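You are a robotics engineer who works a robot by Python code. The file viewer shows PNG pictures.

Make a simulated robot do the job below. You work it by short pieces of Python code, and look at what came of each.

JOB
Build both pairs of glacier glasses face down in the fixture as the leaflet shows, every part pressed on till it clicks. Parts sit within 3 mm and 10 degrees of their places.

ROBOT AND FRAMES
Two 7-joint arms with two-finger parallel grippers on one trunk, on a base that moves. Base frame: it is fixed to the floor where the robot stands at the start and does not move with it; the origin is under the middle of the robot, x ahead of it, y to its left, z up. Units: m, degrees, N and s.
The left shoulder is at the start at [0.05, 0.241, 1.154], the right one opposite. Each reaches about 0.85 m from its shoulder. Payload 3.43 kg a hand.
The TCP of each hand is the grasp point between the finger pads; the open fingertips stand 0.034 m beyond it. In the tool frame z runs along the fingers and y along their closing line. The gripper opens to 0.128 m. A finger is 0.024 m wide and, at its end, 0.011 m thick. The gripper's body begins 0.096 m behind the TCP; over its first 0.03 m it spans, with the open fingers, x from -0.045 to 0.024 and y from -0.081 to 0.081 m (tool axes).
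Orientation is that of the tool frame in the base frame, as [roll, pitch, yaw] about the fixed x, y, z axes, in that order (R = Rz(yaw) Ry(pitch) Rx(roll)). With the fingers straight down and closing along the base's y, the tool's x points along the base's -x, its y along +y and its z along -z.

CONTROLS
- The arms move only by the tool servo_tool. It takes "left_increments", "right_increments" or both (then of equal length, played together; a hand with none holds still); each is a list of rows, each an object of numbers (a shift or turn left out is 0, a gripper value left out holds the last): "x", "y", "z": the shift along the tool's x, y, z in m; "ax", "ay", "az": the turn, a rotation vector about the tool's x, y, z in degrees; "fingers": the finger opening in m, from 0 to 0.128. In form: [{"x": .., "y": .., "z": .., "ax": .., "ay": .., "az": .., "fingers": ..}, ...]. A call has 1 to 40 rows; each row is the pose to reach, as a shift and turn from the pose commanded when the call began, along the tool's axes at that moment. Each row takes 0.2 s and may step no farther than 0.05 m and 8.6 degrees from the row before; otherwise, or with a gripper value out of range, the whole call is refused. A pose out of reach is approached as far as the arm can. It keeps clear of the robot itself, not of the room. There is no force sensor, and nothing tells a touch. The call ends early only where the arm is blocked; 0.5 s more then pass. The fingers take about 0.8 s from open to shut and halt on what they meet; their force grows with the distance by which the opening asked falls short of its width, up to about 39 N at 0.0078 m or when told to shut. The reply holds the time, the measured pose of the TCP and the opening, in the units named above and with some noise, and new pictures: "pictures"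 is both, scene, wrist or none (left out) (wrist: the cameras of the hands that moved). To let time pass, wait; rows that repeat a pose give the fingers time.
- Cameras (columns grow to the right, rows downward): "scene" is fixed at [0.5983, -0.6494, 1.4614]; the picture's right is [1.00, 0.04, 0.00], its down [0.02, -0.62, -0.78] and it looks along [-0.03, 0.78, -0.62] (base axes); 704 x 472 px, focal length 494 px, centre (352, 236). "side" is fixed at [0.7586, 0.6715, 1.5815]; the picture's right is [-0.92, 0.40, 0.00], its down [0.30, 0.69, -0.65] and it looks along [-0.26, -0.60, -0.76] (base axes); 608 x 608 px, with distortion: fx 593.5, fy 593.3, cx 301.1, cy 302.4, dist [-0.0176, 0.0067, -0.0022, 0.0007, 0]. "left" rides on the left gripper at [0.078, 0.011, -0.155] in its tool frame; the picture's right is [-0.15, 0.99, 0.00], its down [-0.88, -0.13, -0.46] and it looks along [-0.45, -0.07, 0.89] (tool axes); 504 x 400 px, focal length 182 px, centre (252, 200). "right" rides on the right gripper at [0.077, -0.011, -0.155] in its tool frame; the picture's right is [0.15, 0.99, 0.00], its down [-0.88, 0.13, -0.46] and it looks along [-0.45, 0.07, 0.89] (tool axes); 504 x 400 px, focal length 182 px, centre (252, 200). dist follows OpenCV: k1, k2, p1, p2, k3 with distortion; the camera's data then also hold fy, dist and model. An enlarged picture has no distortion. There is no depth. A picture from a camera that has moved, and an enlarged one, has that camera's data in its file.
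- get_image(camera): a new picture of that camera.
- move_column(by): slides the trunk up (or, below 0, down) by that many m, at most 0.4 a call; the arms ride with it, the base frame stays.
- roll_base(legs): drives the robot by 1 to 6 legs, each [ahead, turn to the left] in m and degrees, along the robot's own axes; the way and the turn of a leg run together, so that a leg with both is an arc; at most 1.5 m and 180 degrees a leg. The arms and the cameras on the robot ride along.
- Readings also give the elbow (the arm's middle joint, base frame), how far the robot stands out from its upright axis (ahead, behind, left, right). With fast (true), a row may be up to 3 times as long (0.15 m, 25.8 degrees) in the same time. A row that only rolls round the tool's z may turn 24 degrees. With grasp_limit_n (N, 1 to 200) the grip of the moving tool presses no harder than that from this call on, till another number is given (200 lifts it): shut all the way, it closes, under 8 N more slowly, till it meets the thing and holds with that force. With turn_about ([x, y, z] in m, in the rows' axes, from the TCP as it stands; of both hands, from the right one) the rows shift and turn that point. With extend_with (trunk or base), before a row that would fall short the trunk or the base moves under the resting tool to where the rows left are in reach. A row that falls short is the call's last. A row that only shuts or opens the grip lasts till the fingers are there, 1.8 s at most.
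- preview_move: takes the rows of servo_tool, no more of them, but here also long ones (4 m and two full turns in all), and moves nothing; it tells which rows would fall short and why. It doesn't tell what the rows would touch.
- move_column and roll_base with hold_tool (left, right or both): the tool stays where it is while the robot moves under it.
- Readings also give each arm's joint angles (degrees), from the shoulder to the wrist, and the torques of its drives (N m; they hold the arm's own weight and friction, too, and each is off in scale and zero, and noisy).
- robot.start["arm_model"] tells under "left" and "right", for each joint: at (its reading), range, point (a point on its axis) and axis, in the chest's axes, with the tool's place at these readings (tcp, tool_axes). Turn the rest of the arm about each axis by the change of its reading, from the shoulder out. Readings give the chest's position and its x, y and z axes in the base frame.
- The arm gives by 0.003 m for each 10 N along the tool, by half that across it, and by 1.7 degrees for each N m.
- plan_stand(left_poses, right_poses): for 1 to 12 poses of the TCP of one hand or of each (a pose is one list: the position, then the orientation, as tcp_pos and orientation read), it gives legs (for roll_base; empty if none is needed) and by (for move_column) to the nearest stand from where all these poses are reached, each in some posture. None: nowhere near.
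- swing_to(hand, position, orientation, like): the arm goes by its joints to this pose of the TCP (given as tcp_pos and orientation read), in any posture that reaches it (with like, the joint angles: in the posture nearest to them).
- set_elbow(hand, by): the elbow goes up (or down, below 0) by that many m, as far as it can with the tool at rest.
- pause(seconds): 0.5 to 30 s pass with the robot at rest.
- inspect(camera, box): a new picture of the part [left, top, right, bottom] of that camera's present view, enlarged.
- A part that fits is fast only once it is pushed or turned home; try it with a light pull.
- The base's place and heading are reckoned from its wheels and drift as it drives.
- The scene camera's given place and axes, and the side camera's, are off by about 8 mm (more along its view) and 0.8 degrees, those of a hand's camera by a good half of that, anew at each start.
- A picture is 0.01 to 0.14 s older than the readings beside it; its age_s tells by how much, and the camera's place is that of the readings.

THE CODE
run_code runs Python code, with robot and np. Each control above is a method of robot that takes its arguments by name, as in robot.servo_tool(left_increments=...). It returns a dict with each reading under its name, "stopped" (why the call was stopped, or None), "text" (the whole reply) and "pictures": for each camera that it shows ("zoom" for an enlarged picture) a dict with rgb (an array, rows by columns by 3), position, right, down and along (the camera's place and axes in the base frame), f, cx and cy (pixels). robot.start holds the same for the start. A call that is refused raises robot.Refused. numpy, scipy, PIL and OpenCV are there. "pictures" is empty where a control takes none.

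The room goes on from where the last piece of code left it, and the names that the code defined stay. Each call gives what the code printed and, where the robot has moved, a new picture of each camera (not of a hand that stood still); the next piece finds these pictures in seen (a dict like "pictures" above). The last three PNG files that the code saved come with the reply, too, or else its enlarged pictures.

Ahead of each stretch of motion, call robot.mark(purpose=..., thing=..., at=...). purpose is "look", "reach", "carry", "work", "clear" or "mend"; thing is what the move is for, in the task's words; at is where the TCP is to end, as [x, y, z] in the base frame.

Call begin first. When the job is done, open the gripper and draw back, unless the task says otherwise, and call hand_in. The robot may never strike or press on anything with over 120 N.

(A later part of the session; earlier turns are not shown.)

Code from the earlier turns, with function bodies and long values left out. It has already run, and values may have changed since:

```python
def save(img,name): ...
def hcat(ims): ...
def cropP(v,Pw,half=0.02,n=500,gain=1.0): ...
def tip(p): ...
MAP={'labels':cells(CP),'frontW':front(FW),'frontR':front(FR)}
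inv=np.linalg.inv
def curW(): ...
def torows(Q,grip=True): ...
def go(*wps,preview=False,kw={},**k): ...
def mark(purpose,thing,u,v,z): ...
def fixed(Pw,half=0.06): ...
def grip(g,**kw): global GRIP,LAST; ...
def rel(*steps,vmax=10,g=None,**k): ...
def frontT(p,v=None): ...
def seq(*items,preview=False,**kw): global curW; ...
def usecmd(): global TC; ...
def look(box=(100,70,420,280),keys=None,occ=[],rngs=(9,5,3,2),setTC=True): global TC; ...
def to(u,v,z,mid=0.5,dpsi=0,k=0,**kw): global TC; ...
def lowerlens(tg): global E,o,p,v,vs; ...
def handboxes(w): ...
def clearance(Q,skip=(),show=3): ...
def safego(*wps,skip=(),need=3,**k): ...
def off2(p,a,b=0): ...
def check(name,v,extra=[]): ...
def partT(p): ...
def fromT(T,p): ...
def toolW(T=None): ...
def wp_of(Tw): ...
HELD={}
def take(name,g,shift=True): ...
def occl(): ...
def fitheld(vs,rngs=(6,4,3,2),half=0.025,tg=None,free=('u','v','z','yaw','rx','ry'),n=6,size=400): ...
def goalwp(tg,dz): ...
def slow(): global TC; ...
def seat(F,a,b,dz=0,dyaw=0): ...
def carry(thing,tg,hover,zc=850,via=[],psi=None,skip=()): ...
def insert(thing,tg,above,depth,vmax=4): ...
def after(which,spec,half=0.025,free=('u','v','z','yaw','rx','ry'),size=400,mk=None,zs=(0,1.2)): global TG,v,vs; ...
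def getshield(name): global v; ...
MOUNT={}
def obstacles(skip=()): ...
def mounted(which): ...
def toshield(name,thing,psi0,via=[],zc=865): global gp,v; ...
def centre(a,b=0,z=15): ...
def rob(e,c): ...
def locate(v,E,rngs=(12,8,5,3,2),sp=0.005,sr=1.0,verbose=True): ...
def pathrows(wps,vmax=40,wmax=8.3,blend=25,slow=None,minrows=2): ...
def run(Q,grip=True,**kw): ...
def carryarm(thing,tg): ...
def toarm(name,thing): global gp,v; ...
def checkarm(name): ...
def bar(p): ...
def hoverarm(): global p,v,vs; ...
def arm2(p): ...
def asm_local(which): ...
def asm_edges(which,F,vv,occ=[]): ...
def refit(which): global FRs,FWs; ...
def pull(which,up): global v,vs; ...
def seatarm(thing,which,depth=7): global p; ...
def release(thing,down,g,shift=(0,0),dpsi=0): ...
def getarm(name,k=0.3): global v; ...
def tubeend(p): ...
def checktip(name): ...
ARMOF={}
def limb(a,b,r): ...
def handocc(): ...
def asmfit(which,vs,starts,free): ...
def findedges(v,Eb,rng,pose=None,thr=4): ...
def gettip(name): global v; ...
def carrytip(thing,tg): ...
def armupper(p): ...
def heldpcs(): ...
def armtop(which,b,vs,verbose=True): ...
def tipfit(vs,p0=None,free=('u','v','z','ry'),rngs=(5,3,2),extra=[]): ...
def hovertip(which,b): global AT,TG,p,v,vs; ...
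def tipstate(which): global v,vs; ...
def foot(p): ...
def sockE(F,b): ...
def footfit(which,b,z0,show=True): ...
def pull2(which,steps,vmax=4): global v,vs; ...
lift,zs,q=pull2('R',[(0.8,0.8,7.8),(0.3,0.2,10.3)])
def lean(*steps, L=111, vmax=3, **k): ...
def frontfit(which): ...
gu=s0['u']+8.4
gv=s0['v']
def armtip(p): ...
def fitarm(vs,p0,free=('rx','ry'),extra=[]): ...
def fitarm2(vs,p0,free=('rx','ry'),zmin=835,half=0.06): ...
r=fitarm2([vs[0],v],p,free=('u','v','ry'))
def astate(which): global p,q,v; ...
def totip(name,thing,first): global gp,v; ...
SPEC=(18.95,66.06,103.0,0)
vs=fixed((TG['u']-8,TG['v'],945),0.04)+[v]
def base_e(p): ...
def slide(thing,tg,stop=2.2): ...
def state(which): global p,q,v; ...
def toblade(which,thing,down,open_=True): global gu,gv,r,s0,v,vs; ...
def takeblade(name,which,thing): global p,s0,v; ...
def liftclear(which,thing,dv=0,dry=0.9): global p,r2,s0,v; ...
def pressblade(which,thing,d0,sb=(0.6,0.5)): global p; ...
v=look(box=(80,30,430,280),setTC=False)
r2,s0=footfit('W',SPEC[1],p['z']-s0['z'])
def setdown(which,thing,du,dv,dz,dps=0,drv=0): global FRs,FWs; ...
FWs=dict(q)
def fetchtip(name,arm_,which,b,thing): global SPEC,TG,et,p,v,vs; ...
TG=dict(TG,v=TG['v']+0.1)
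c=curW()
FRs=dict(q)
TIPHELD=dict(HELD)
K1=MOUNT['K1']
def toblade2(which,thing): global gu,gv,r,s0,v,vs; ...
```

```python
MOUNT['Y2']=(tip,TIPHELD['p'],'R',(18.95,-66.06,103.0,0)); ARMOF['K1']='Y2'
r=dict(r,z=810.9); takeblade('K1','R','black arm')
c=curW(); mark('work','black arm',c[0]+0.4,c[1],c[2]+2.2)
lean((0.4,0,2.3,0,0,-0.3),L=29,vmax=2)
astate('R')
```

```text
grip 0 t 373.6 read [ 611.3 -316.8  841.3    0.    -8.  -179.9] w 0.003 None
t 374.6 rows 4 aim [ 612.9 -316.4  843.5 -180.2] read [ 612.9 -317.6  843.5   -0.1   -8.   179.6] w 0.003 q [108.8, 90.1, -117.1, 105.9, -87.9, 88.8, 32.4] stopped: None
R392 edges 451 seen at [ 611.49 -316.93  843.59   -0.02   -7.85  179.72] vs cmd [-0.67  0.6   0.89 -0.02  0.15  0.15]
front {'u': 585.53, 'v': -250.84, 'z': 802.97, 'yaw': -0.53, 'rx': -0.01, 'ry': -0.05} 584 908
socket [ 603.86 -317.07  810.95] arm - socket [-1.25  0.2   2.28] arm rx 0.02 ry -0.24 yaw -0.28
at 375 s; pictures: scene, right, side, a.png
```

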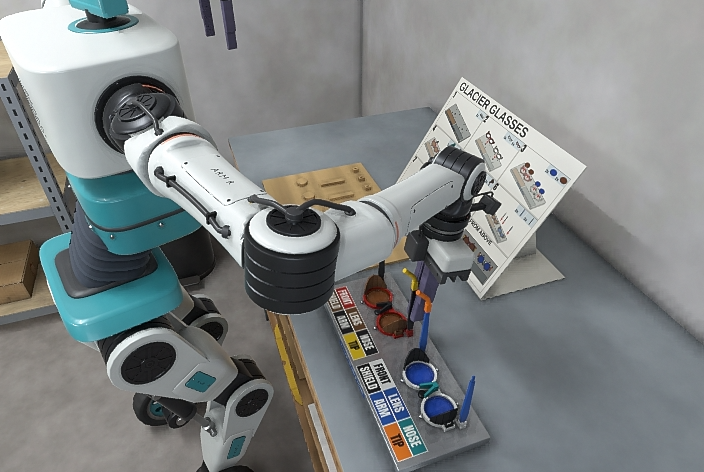

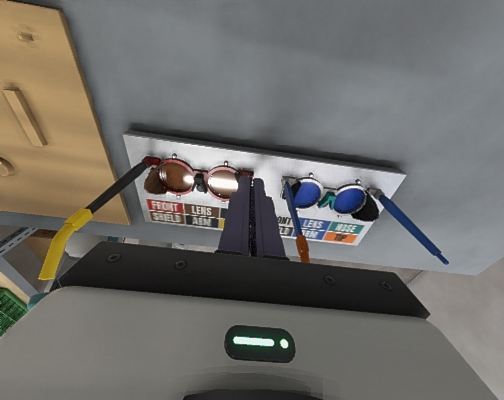

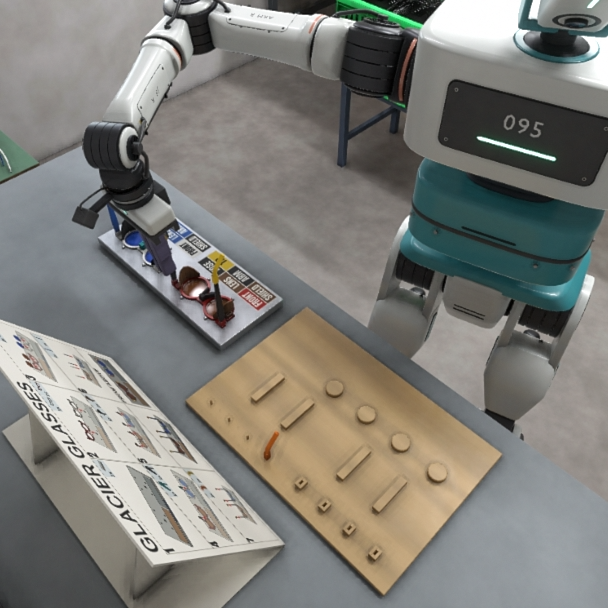

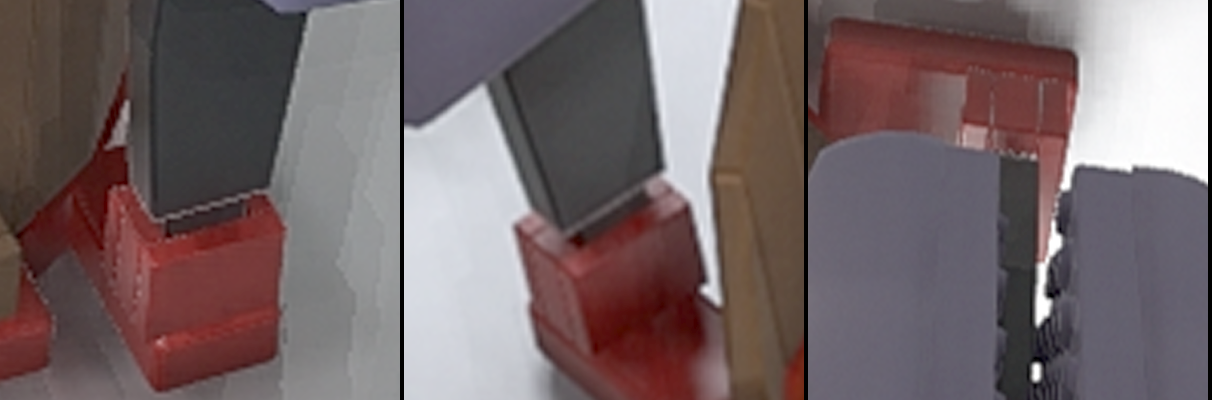

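```python
FRs=dict(q); MOUNT.pop('K1')
c=curW(); mark('mend','black arm',c[0],c[1],c[2]+5.6)
lean((0,0,4,0,0),(0,0,10.5,0,0.1),(0,0,5.6,0,0.1),L=29,vmax=4)
v=look(box=(80,30,430,280),setTC=False); refit('R'); s0=seat(FRs,18.95,SPEC[1],7.95)
p=fromT(toolW()@HELD['rel'],HELD['p']); print('predicted',np.round([p[k]-s0[k] for k in 'uvz'],2),np.round([p['rx'],p['ry'],p['yaw']-FRs['yaw']],2))
r2,s0=footfit('R',SPEC[1],p['z']-s0['z'])
```

```text
t 376.1 rows 7 aim [ 613.  -316.4  849.1 -180.2] read [ 612.7 -317.1  848.7   -0.1   -8.   179.6] w 0.003 q [109.0, 90.0, -116.2, 105.8, -87.6, 89.8, 32.4] stopped: None
R395 edges 423 seen at [ 612.69 -316.74  849.26   -0.05   -7.97  179.7 ] vs cmd [ 0.47  0.78  0.96 -0.05  0.13  0.13]
front R {'u': 585.6, 'v': -250.08, 'z': 802.96, 'yaw': -0.15, 'rx': 0.02, 'ry': 0.07} edges 565/896
predicted [-0.65 -0.48  8.13] [ 0.05 -0.12 -0.16]
foot - seat [ 0.4  -0.28  8.14] 170
foot - seat [ 0.49 -0.05  8.37] 170
foot - seat [ 0.48 -0.04  8.37] 169
foot - seat [ 0.49 -0.04  8.38] 169
at 376 s; pictures: scene, right, side, a.png
```

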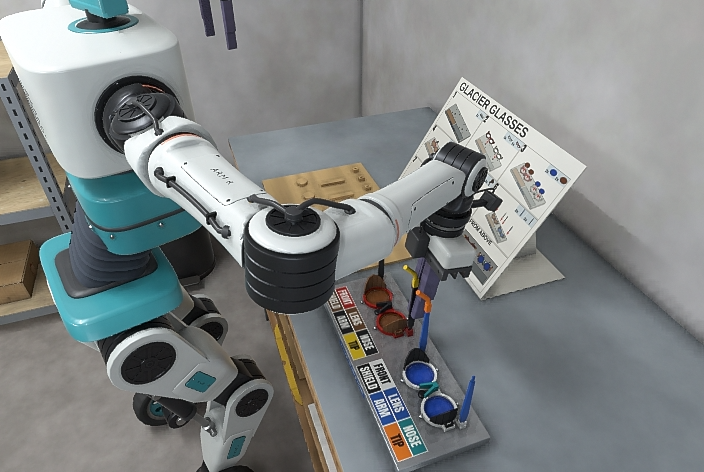

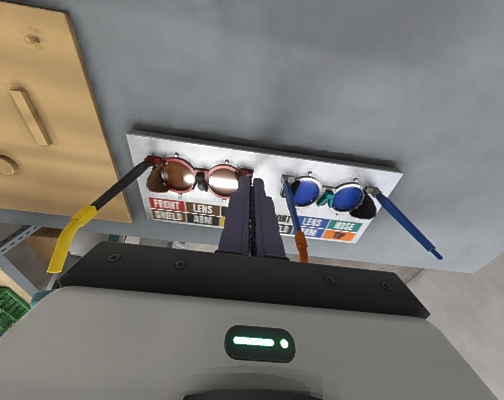

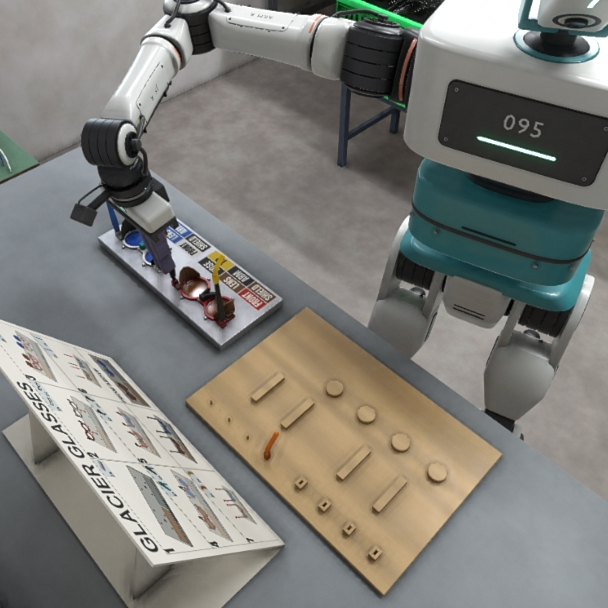

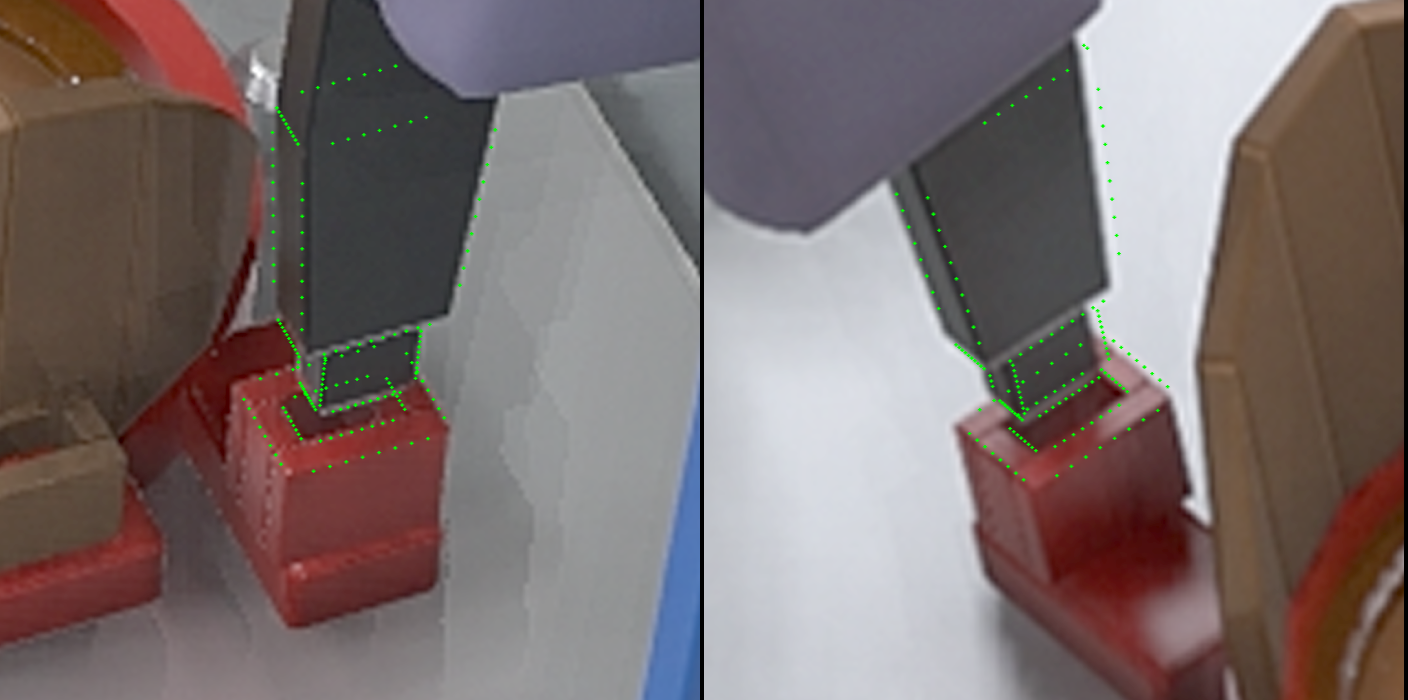

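```python
p=fromT(toolW()@HELD['rel'],HELD['p']); p=dict(p,u=s0['u']+0.5,v=s0['v']-0.2,z=s0['z']+8.25); HELD['rel']=inv(toolW())@partT(p)
c=curW(); mark('work','black arm',c[0]-0.6,c[1]+0.2,c[2]-8.2)
lean((-0.6,0.25,-1.0,0,0,0),(-0.65,0.25,-3.0,0,0,0),(-0.8,0.1,-6.0,0.1,0,0),(-0.5,-0.4,-13.8,0.45,-0.1,0),L=29,vmax=2.5)
astate('R')
```

```text
t 378.2 rows 9 aim [ 612.4 -317.   835.3 -180.2] read [ 612.2 -318.2  841.7   -0.1   -8.6  179.7] w 0.003 q [107.5, 89.3, -116.7, 104.7, -87.4, 88.4, 31.8] stopped: None
R398 edges 443 seen at [ 612.14 -317.49  840.73   -0.09   -8.62  179.73] vs cmd [ 0.48  0.66  6.23  0.36 -0.62  0.15]
front {'u': 585.7, 'v': -250.95, 'z': 803.57, 'yaw': -0.85, 'rx': 0.61, 'ry': 0.69} 555 909
socket [ 603.75 -317.37  810.59] arm - socket [0.24 0.24 0.01] arm rx 0.08 ry 0.54 yaw -0.29
at 378 s; pictures: scene, right, side, a.png
```

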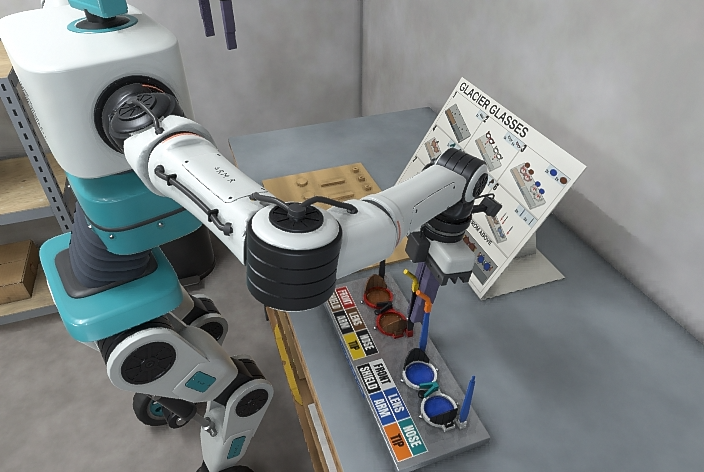

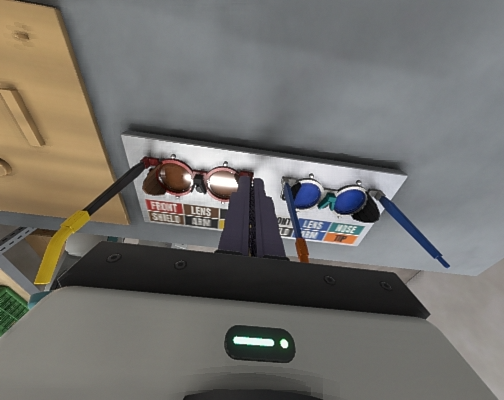

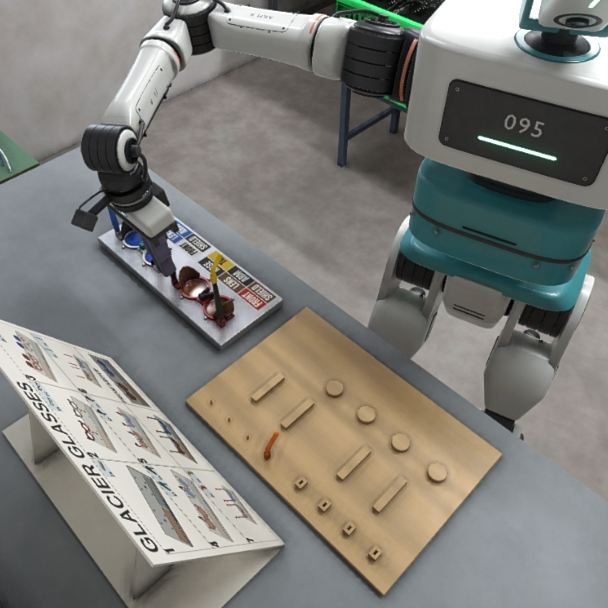

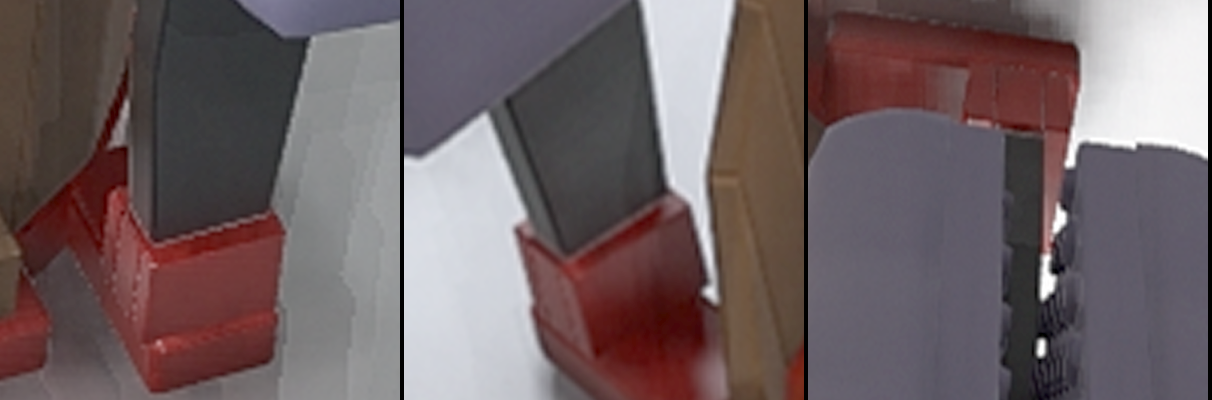

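```python
c=curW(); mark('work','black arm',c[0],c[1]+0.3,c[2]+5.1)
lean((-0.15,0.3,4.2,-0.3,0.2,0.3),(-0.15,0.4,5.1,-0.3,0.2,1.0),L=29,vmax=2.5)
astate('R')
```

```text
t 379.3 rows 5 aim [ 612.4 -316.5  840.4 -179.2] read [ 612.4 -317.9  841.8   -0.1   -8.5 -179.8] w 0.003 q [107.5, 89.4, -116.4, 105.0, -87.5, 88.6, 31.5] stopped: None
R401 edges 451 seen at [ 612.33 -317.23  840.92   -0.08   -8.66 -179.75] vs cmd [ 0.71  0.37  1.32  0.07 -0.46 -0.33]
front {'u': 585.41, 'v': -250.91, 'z': 803.32, 'yaw': -0.43, 'rx': 0.18, 'ry': 0.55} 564 906
socket [ 603.94 -317.14  810.87] arm - socket [ 0.21  0.2  -0.07] arm rx 0.07 ry 0.57 yaw 0.24
at 379 s; pictures: scene, side, a.png
```

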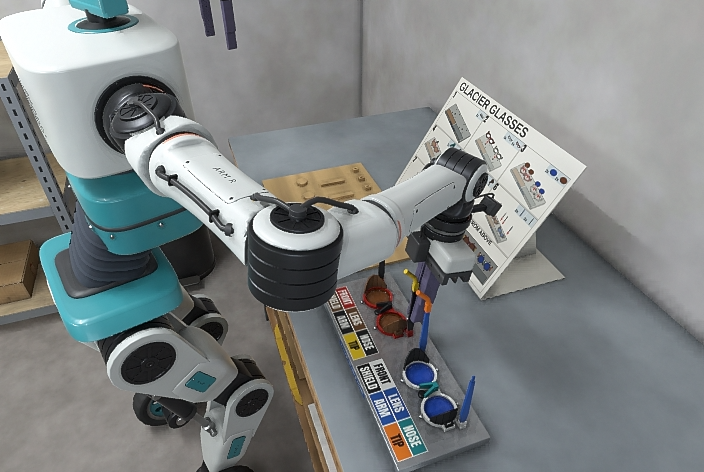

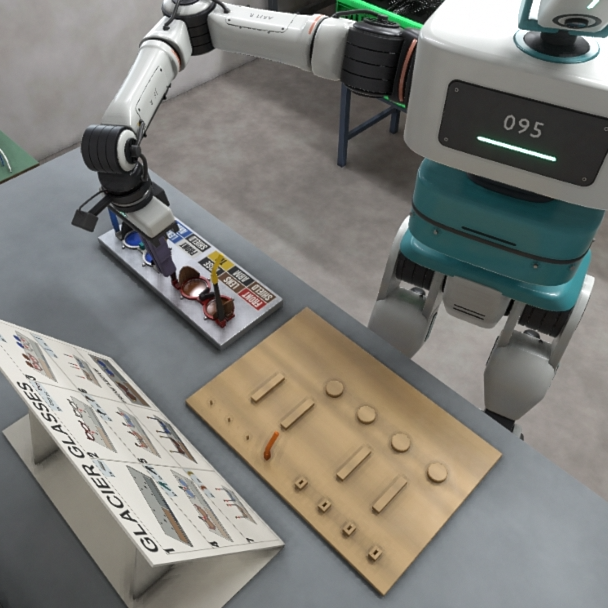

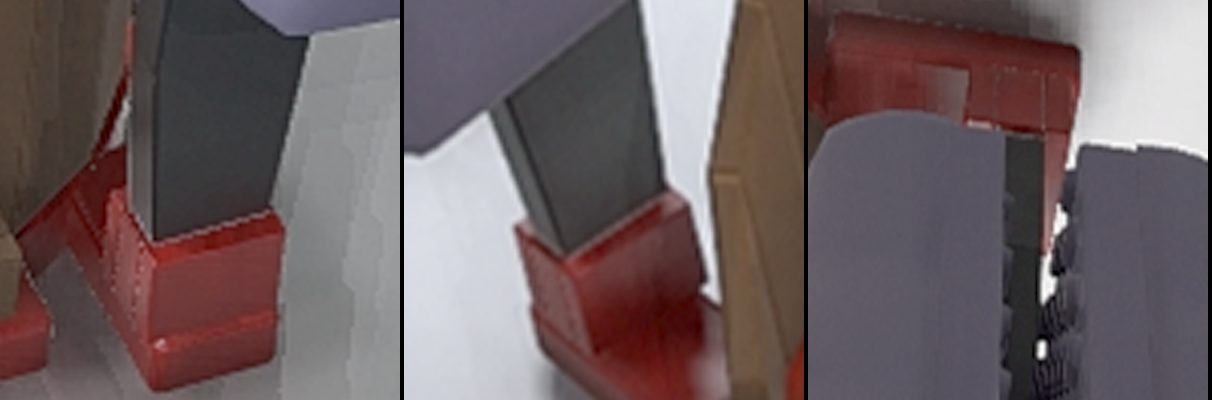

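```python
c=curW(); mark('clear','black arm',c[0]+45,c[1],c[2]+30)
grip(16)
def seated(which):
    global v,vs,r,s0
    v=look(box=(80,30,430,280)); refit(which); F=FWs if which=='W' else FRs; s0=seat(F,18.95,SPEC[1],7.95)
    vs=fixed((s0['u'],s0['v'],870),0.075)+[v]
    r=fitarm2([vs[0],v],dict(s0,rx=0,ry=0,z=s0['z']+0.7),free=('z','rx','ry'))
    vs2=fixed((s0['u'],s0['v'],812),0.02); save(hcat([cropP(vv,np.array([s0['u'],s0['v'],812])/1000,0.014,400,1.5)[0] for vv in vs2+[v]]),'a.png')
seated('R'); MOUNT['K1']=K1
```

```text
grip 16 t 380.1 read [ 612.9 -316.8  840.1   -0.1   -8.6 -179.3] w 0.0161 None
R404 edges 408 seen at [ 611.97 -317.19  839.77   -0.12   -8.69 -179.3 ] vs cmd [ 0.35  0.41  0.17  0.03 -0.48  0.13]
front R {'u': 584.56, 'v': -250.77, 'z': 802.94, 'yaw': -0.02, 'rx': -0.05, 'ry': -0.0} edges 558/904
{'u': 603.49, 'v': -316.83, 'z': 811.5, 'rx': 0.03, 'ry': -0.18} 196
{'u': 603.49, 'v': -316.83, 'z': 811.48, 'rx': 0.03, 'ry': -0.18} 195
{'u': 603.49, 'v': -316.83, 'z': 811.48, 'rx': 0.03, 'ry': -0.18} 195
block corner, blade edge, blade centre in tool [[-15.04  -0.5  -31.28]
 [-13.49  -0.51  39.38]
 [ -7.96  -0.44  38.52]]
at 380 s; pictures: scene, right, side, a.png
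```

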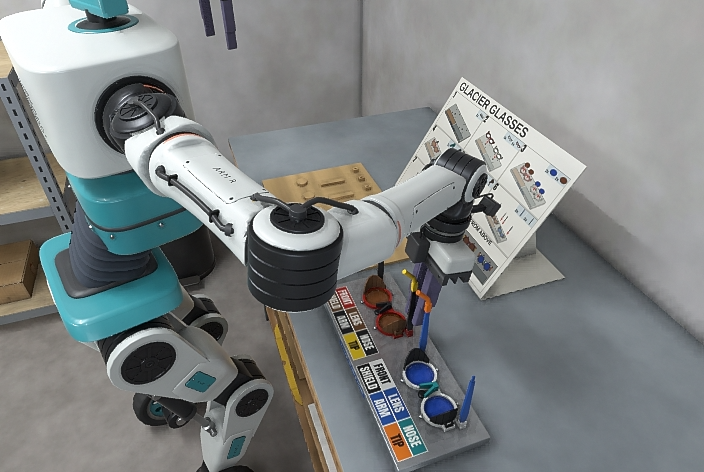

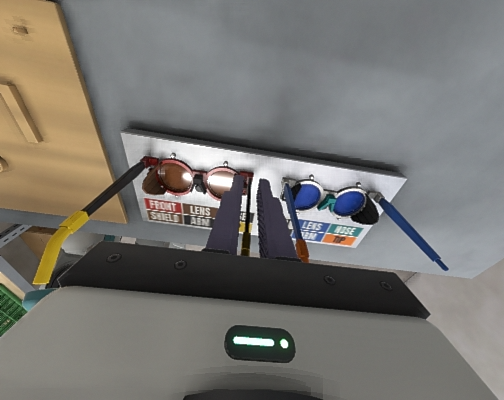

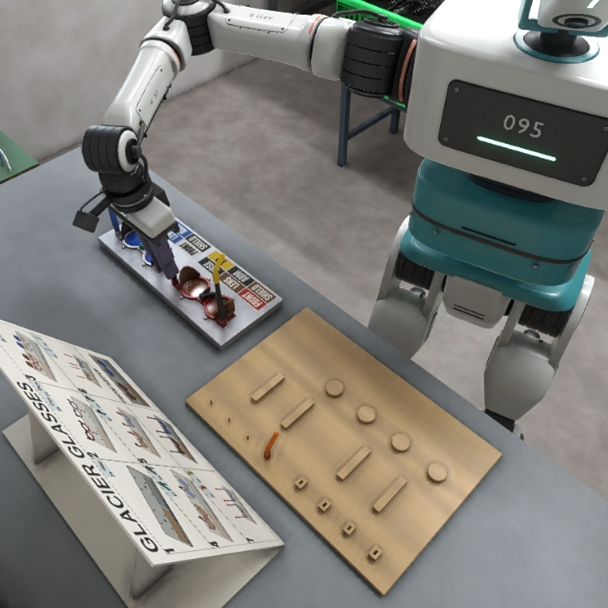

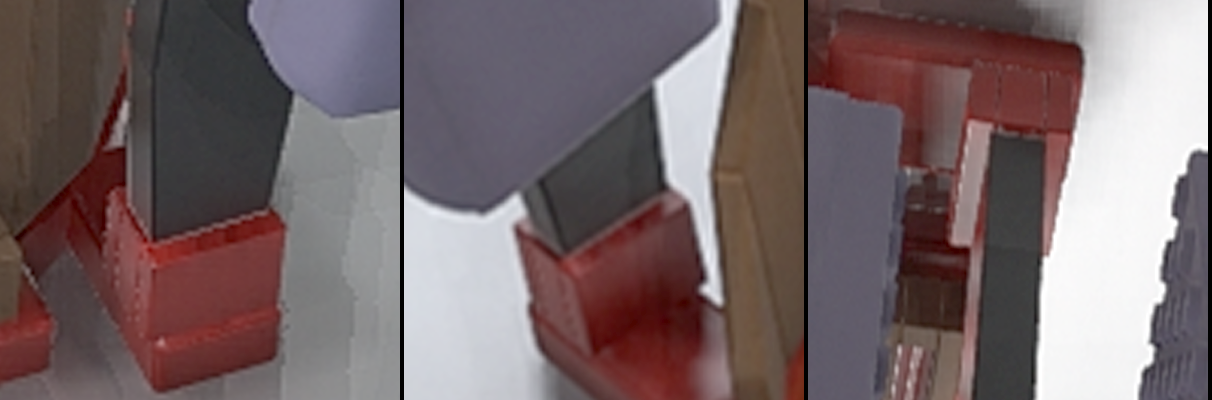

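```python
ok=totip('O2','orange tip',(45,30)); print(ok)
```

```text
clear [('O2', (9.9, [712.0, 40.0, 843.0, -180.0])), ('mSH1', (12.7, [614.0, -318.0, 841.0, -179.0])), ('mO1', (17.1, [614.0, -318.0, 841.0, -179.0]))]
clear [('mK1', (5.1, [614.0, -318.0, 841.0, -179.0])), ('mY2', (5.2, [614.0, -318.0, 841.0, -179.0]))]
t 384.3 rows 19 aim [ 711.8   40.   843.  -180. ] read [ 710.1   40.5  844.     0.2   -0.4 -179.8] w 0.0161 q [100.0, 28.6, -113.6, 83.4, -78.3, 73.0, 67.3] stopped: None
front R {'u': 584.46, 'v': -250.72, 'z': 802.98, 'yaw': 0.04, 'rx': -0.05, 'ry': 0.09} edges 446/663
front W {'u': 584.53, 'v': -430.29, 'z': 802.94, 'yaw': -0.09, 'rx': -0.08, 'ry': 0.06} edges 590/983
R410 edges 184 seen at [ 711.24   40.79  843.98    0.17   -0.47 -179.88] vs cmd [-0.35  0.91  0.58  0.17 -0.47  0.12]
{'u': 712.92, 'v': 39.98} n 219 med 0.46
shift 0.37 hand off [3.32 0.81]
True
at 384 s; pictures: scene, right, side, a.png
```

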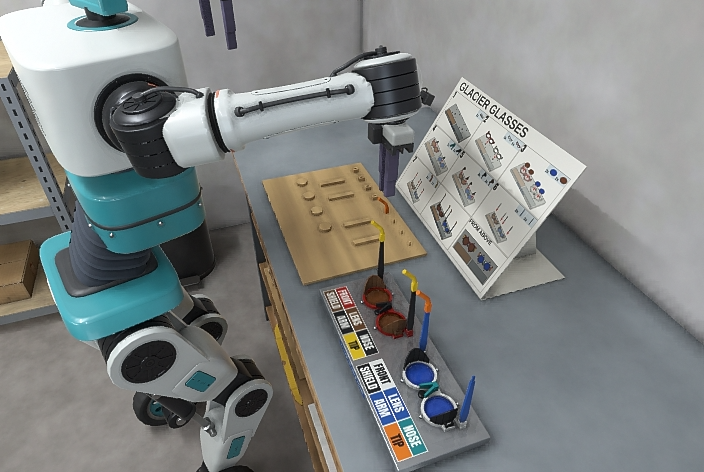

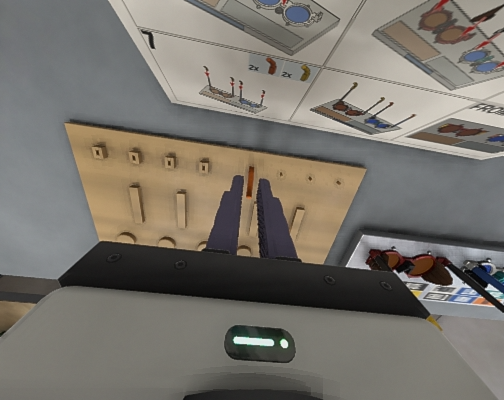

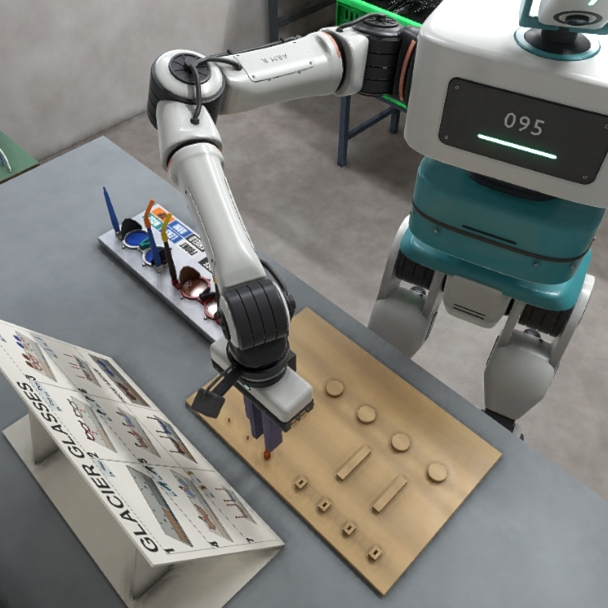

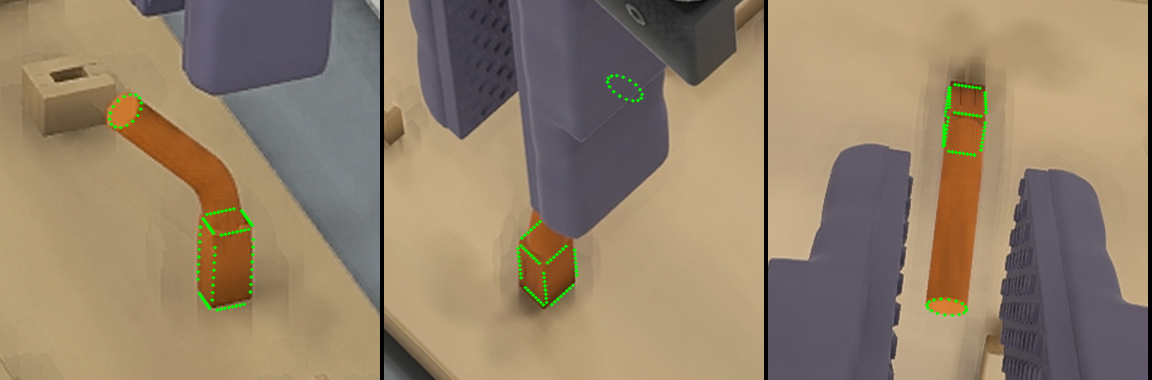

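```python
usecmd()
Qp=pathrows([dict(u=695,v=-5,z=905),dict(u=668,v=-471,z=951),dict(u=602,v=-496.4,z=949),dict(z=931),dict(z=905)],blend=22)
t_=robot.preview_move(right_increments=torows(Qp,False))['text']; print(len(Qp),t_)
assert 'every row is in reach' in t_
fetchtip('O2','B1','W',-66.06,'orange tip')
```

```text
24 every row is in reach
t 386.2 rows 8 aim [ 711.8   40.   794.7 -180. ] read [ 711.8   40.6  795.1   -0.3   -0.3 -179.8] w 0.0161 q [94.8, 27.8, -115.1, 81.8, -81.6, 67.9, 67.5] stopped: None
R412 edges 88 seen at [ 711.73   40.68  794.84   -0.36   -0.3  -179.83] vs cmd [-0.15  1.01  0.03 -0.31 -0.44  0.17]
grip 0 t 387.0 read [ 711.7   40.3  795.1   -0.1    0.3 -179.8] w 0.0064 None
clear [('mB1', (14.6, [602.0, -496.0, 931.0, -180.0])), ('bars', (35.6, [712.0, 40.0, 797.0, -180.0])), ('holders', (47.4, [712.0, 40.0, 797.0, -180.0]))]
t 392.4 rows 25 aim [ 601.8 -496.4  931.  -180.1] read [ 601.6 -497.1  933.4   -0.2   -0.5  179.6] w 0.0063 q [121.9, 106.0, -104.3, 89.2, -98.9, 106.8, -0.3] stopped: None
R413 edges 488 seen at [ 601.5  -496.51  932.31    0.02   -0.48  179.76] vs cmd [-0.12 -0.03  0.94  0.02 -0.18 -0.15]
front W {'u': 584.53, 'v': -430.3, 'z': 802.95, 'yaw': -0.09, 'rx': -0.07, 'ry': 0.08} edges 601/972
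tip - seat [-0.35 -0.13 18.33]
edge du 0.64
edge du 0.37
arm top [ 603.65 -496.26  906.17] vs front [0.27 0.13]
at 392 s; pictures: scene, right, side, a.png
```

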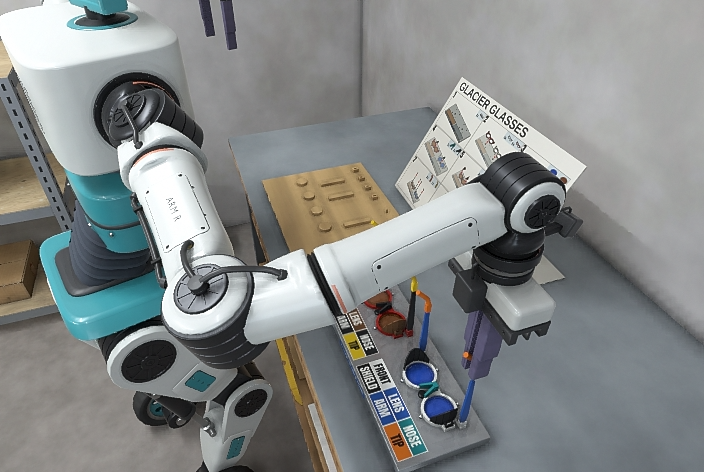

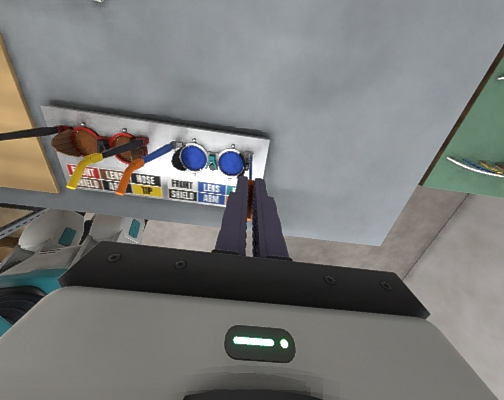

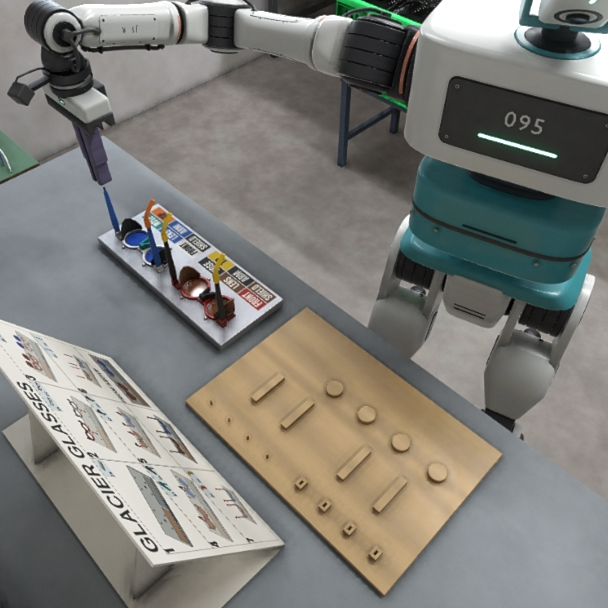

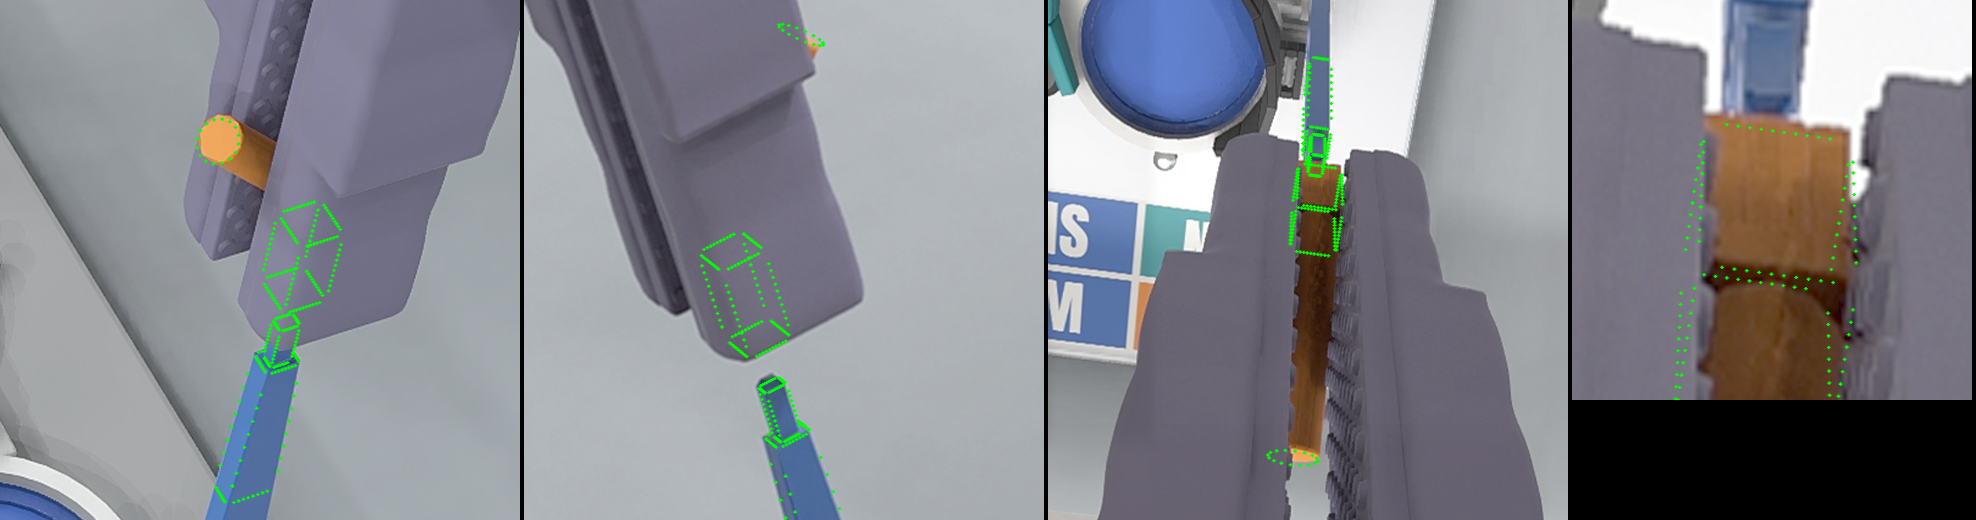

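```python
p=fromT(toolW()@HELD['rel'],HELD['p']); p=dict(p,u=p['u']+0.5); HELD['rel']=inv(toolW())@partT(p)
TG=dict(TG,u=TG['u']+0.2,v=TG['v']+0.1); SB=np.array([0.55,0.15,0])
w=goalwp(TG,0); mark('work','orange tip',w['u'],w['v'],w['z']); slow()
go(goalwp(TG,13),goalwp(TG,7.5),goalwp(dict(TG,u=TG['u']+0.2,v=TG['v']-0.7),2.2),vmax=4,blend=1)
state('W')
```

```text
t 394.2 rows 7 aim [ 601.7 -497.   916.2 -180.1] read [ 602.1 -496.3  918.2    0.1   -0.3  179.7] w 0.0063 q [120.8, 106.6, -105.8, 89.5, -98.8, 104.1, -0.3] stopped: None
R416 edges 452 seen at [ 602.34 -496.35  919.04    0.05   -0.28  179.82] vs cmd [ 1.17  0.78  2.86  0.05  0.02 -0.09]
front {'u': 584.57, 'v': -430.33, 'z': 803.24, 'yaw': -0.07, 'rx': 0.18, 'ry': 0.41} 569 941
socket [ 603.5  -496.43  810.85] tip - its place on the front [0.23 0.37 5.01] arm tilt rx -0.04 ry 0.55 hand rx -0.05 ry -0.02 yaw -0.18
at 394 s; pictures: scene, right, side, a.png
```

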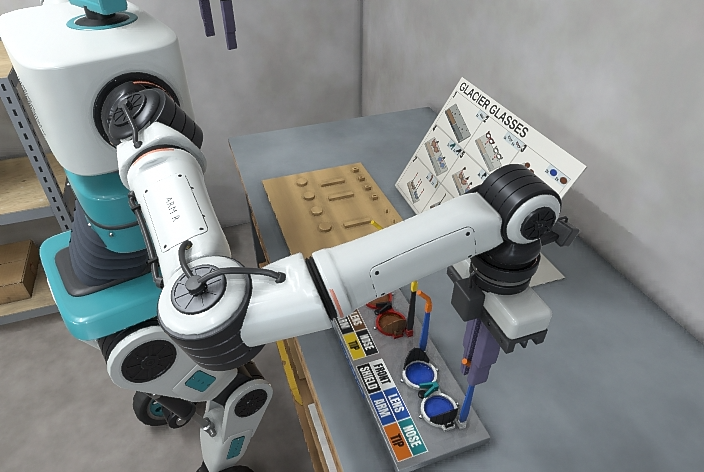

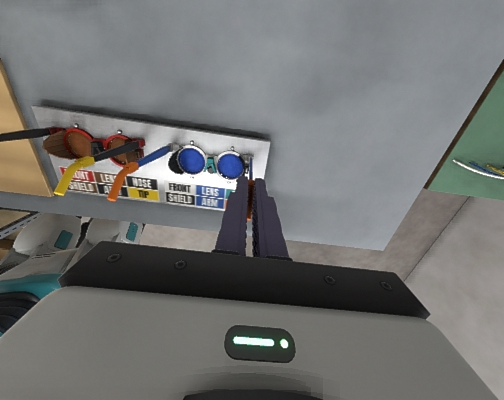

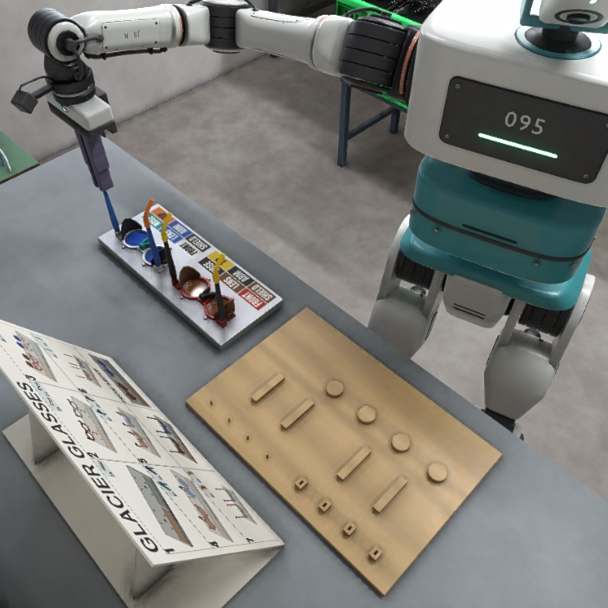

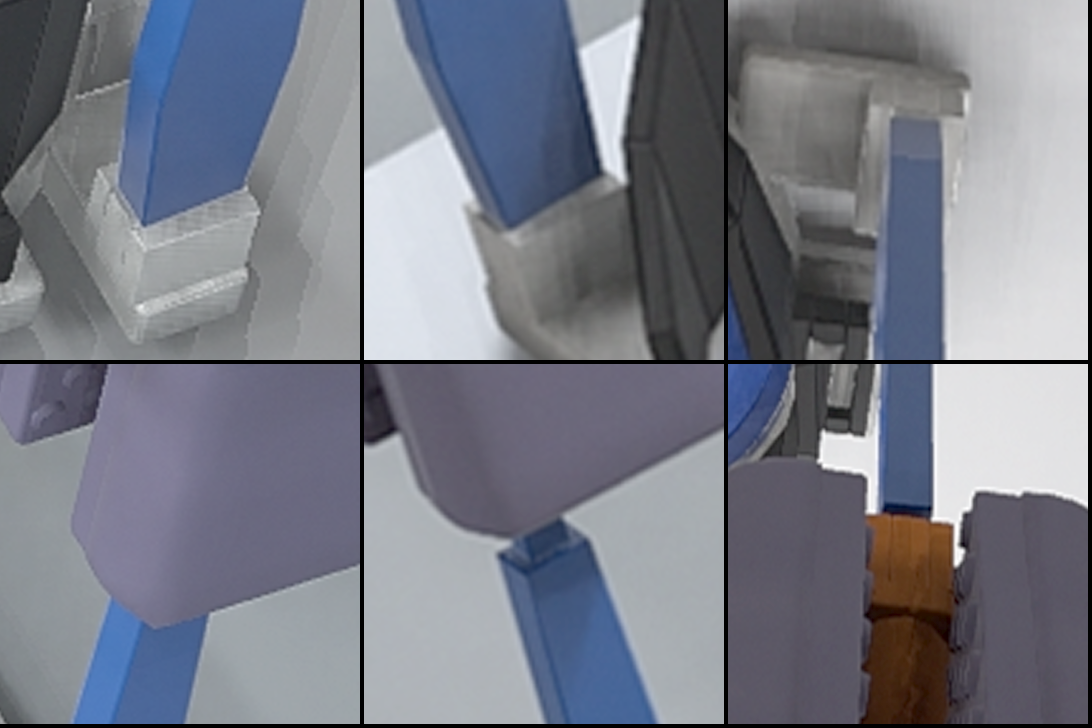

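```python
rel((-0.2,-0.7,-2.5),(-0.6,-1.5,-10.2),vmax=2,blend=0.5)
state('W')
```

```text
t 396.0 rows 9 aim [ 601.1 -498.5  906.  -180.1] read [ 601.9 -497.2  914.1    0.    -0.1  179.8] w 0.0063 q [120.2, 106.8, -106.3, 89.5, -98.7, 102.7, -0.5] stopped: None
R420 edges 409 seen at [ 602.76 -496.76  913.47    0.12   -0.07  179.87] vs cmd [ 2.19  1.87  7.49  0.12  0.23 -0.04]
front {'u': 584.57, 'v': -430.31, 'z': 803.55, 'yaw': -0.05, 'rx': 0.56, 'ry': 0.57} 567 933
socket [ 603.53 -496.46  810.67] tip - its place on the front [ 0.39  0.6  -0.37] arm tilt rx 0.19 ry 0.80 hand rx -0.12 ry -0.23 yaw -0.13
at 396 s; pictures: scene, right, side, a.png
```

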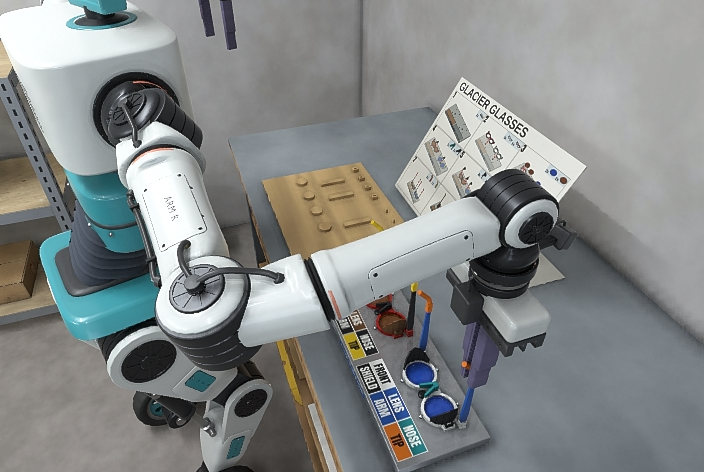

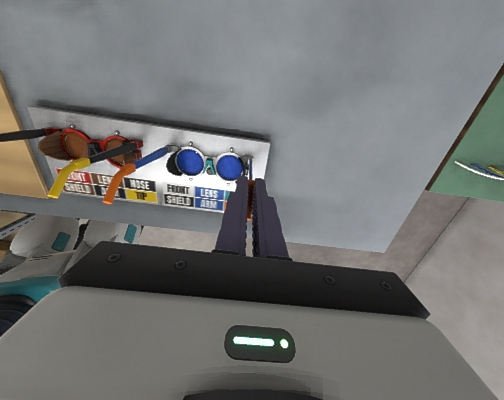

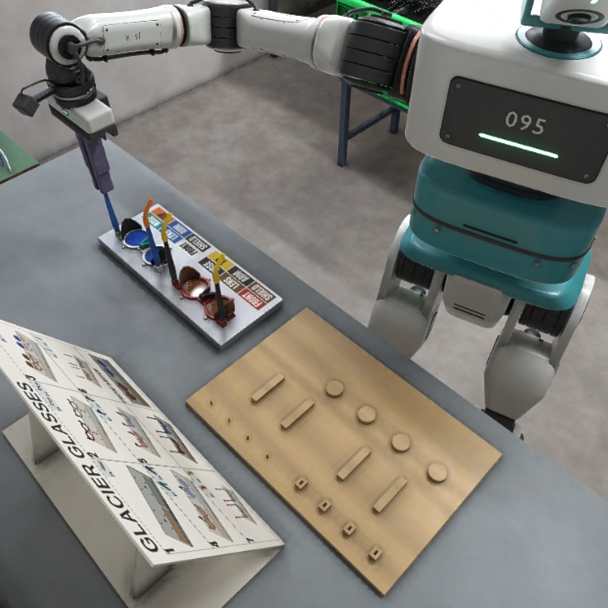

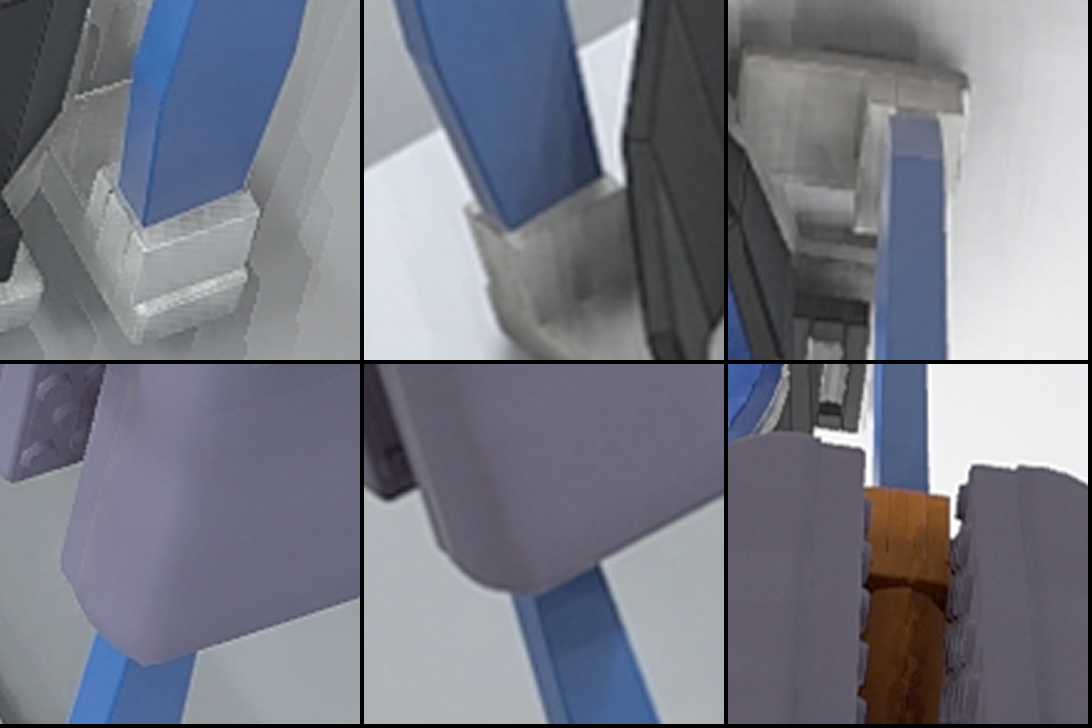

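```python
rel((0.8,1.1,6.8),vmax=3)
state('W')
```

```text
t 397.3 rows 6 aim [ 601.9 -497.4  912.8 -180.1] read [ 601.6 -497.2  914.3   -0.1   -0.5  179.7] w 0.0063 q [120.0, 106.6, -106.0, 89.3, -98.4, 103.2, -0.3] stopped: None
R424 edges 448 seen at [ 602.26 -496.67  913.79   -0.04   -0.49  179.79] vs cmd [ 0.89  0.86  1.02 -0.04 -0.19 -0.12]
front {'u': 584.53, 'v': -430.26, 'z': 803.21, 'yaw': -0.02, 'rx': 0.17, 'ry': 0.29} 569 933
socket [ 603.5  -496.35  810.87] tip - its place on the front [ 0.32 -0.04 -0.27] arm tilt rx 0.19 ry 0.48 hand rx 0.04 ry 0.19 yaw -0.21
at 397 s; pictures: scene, side, a.png
```

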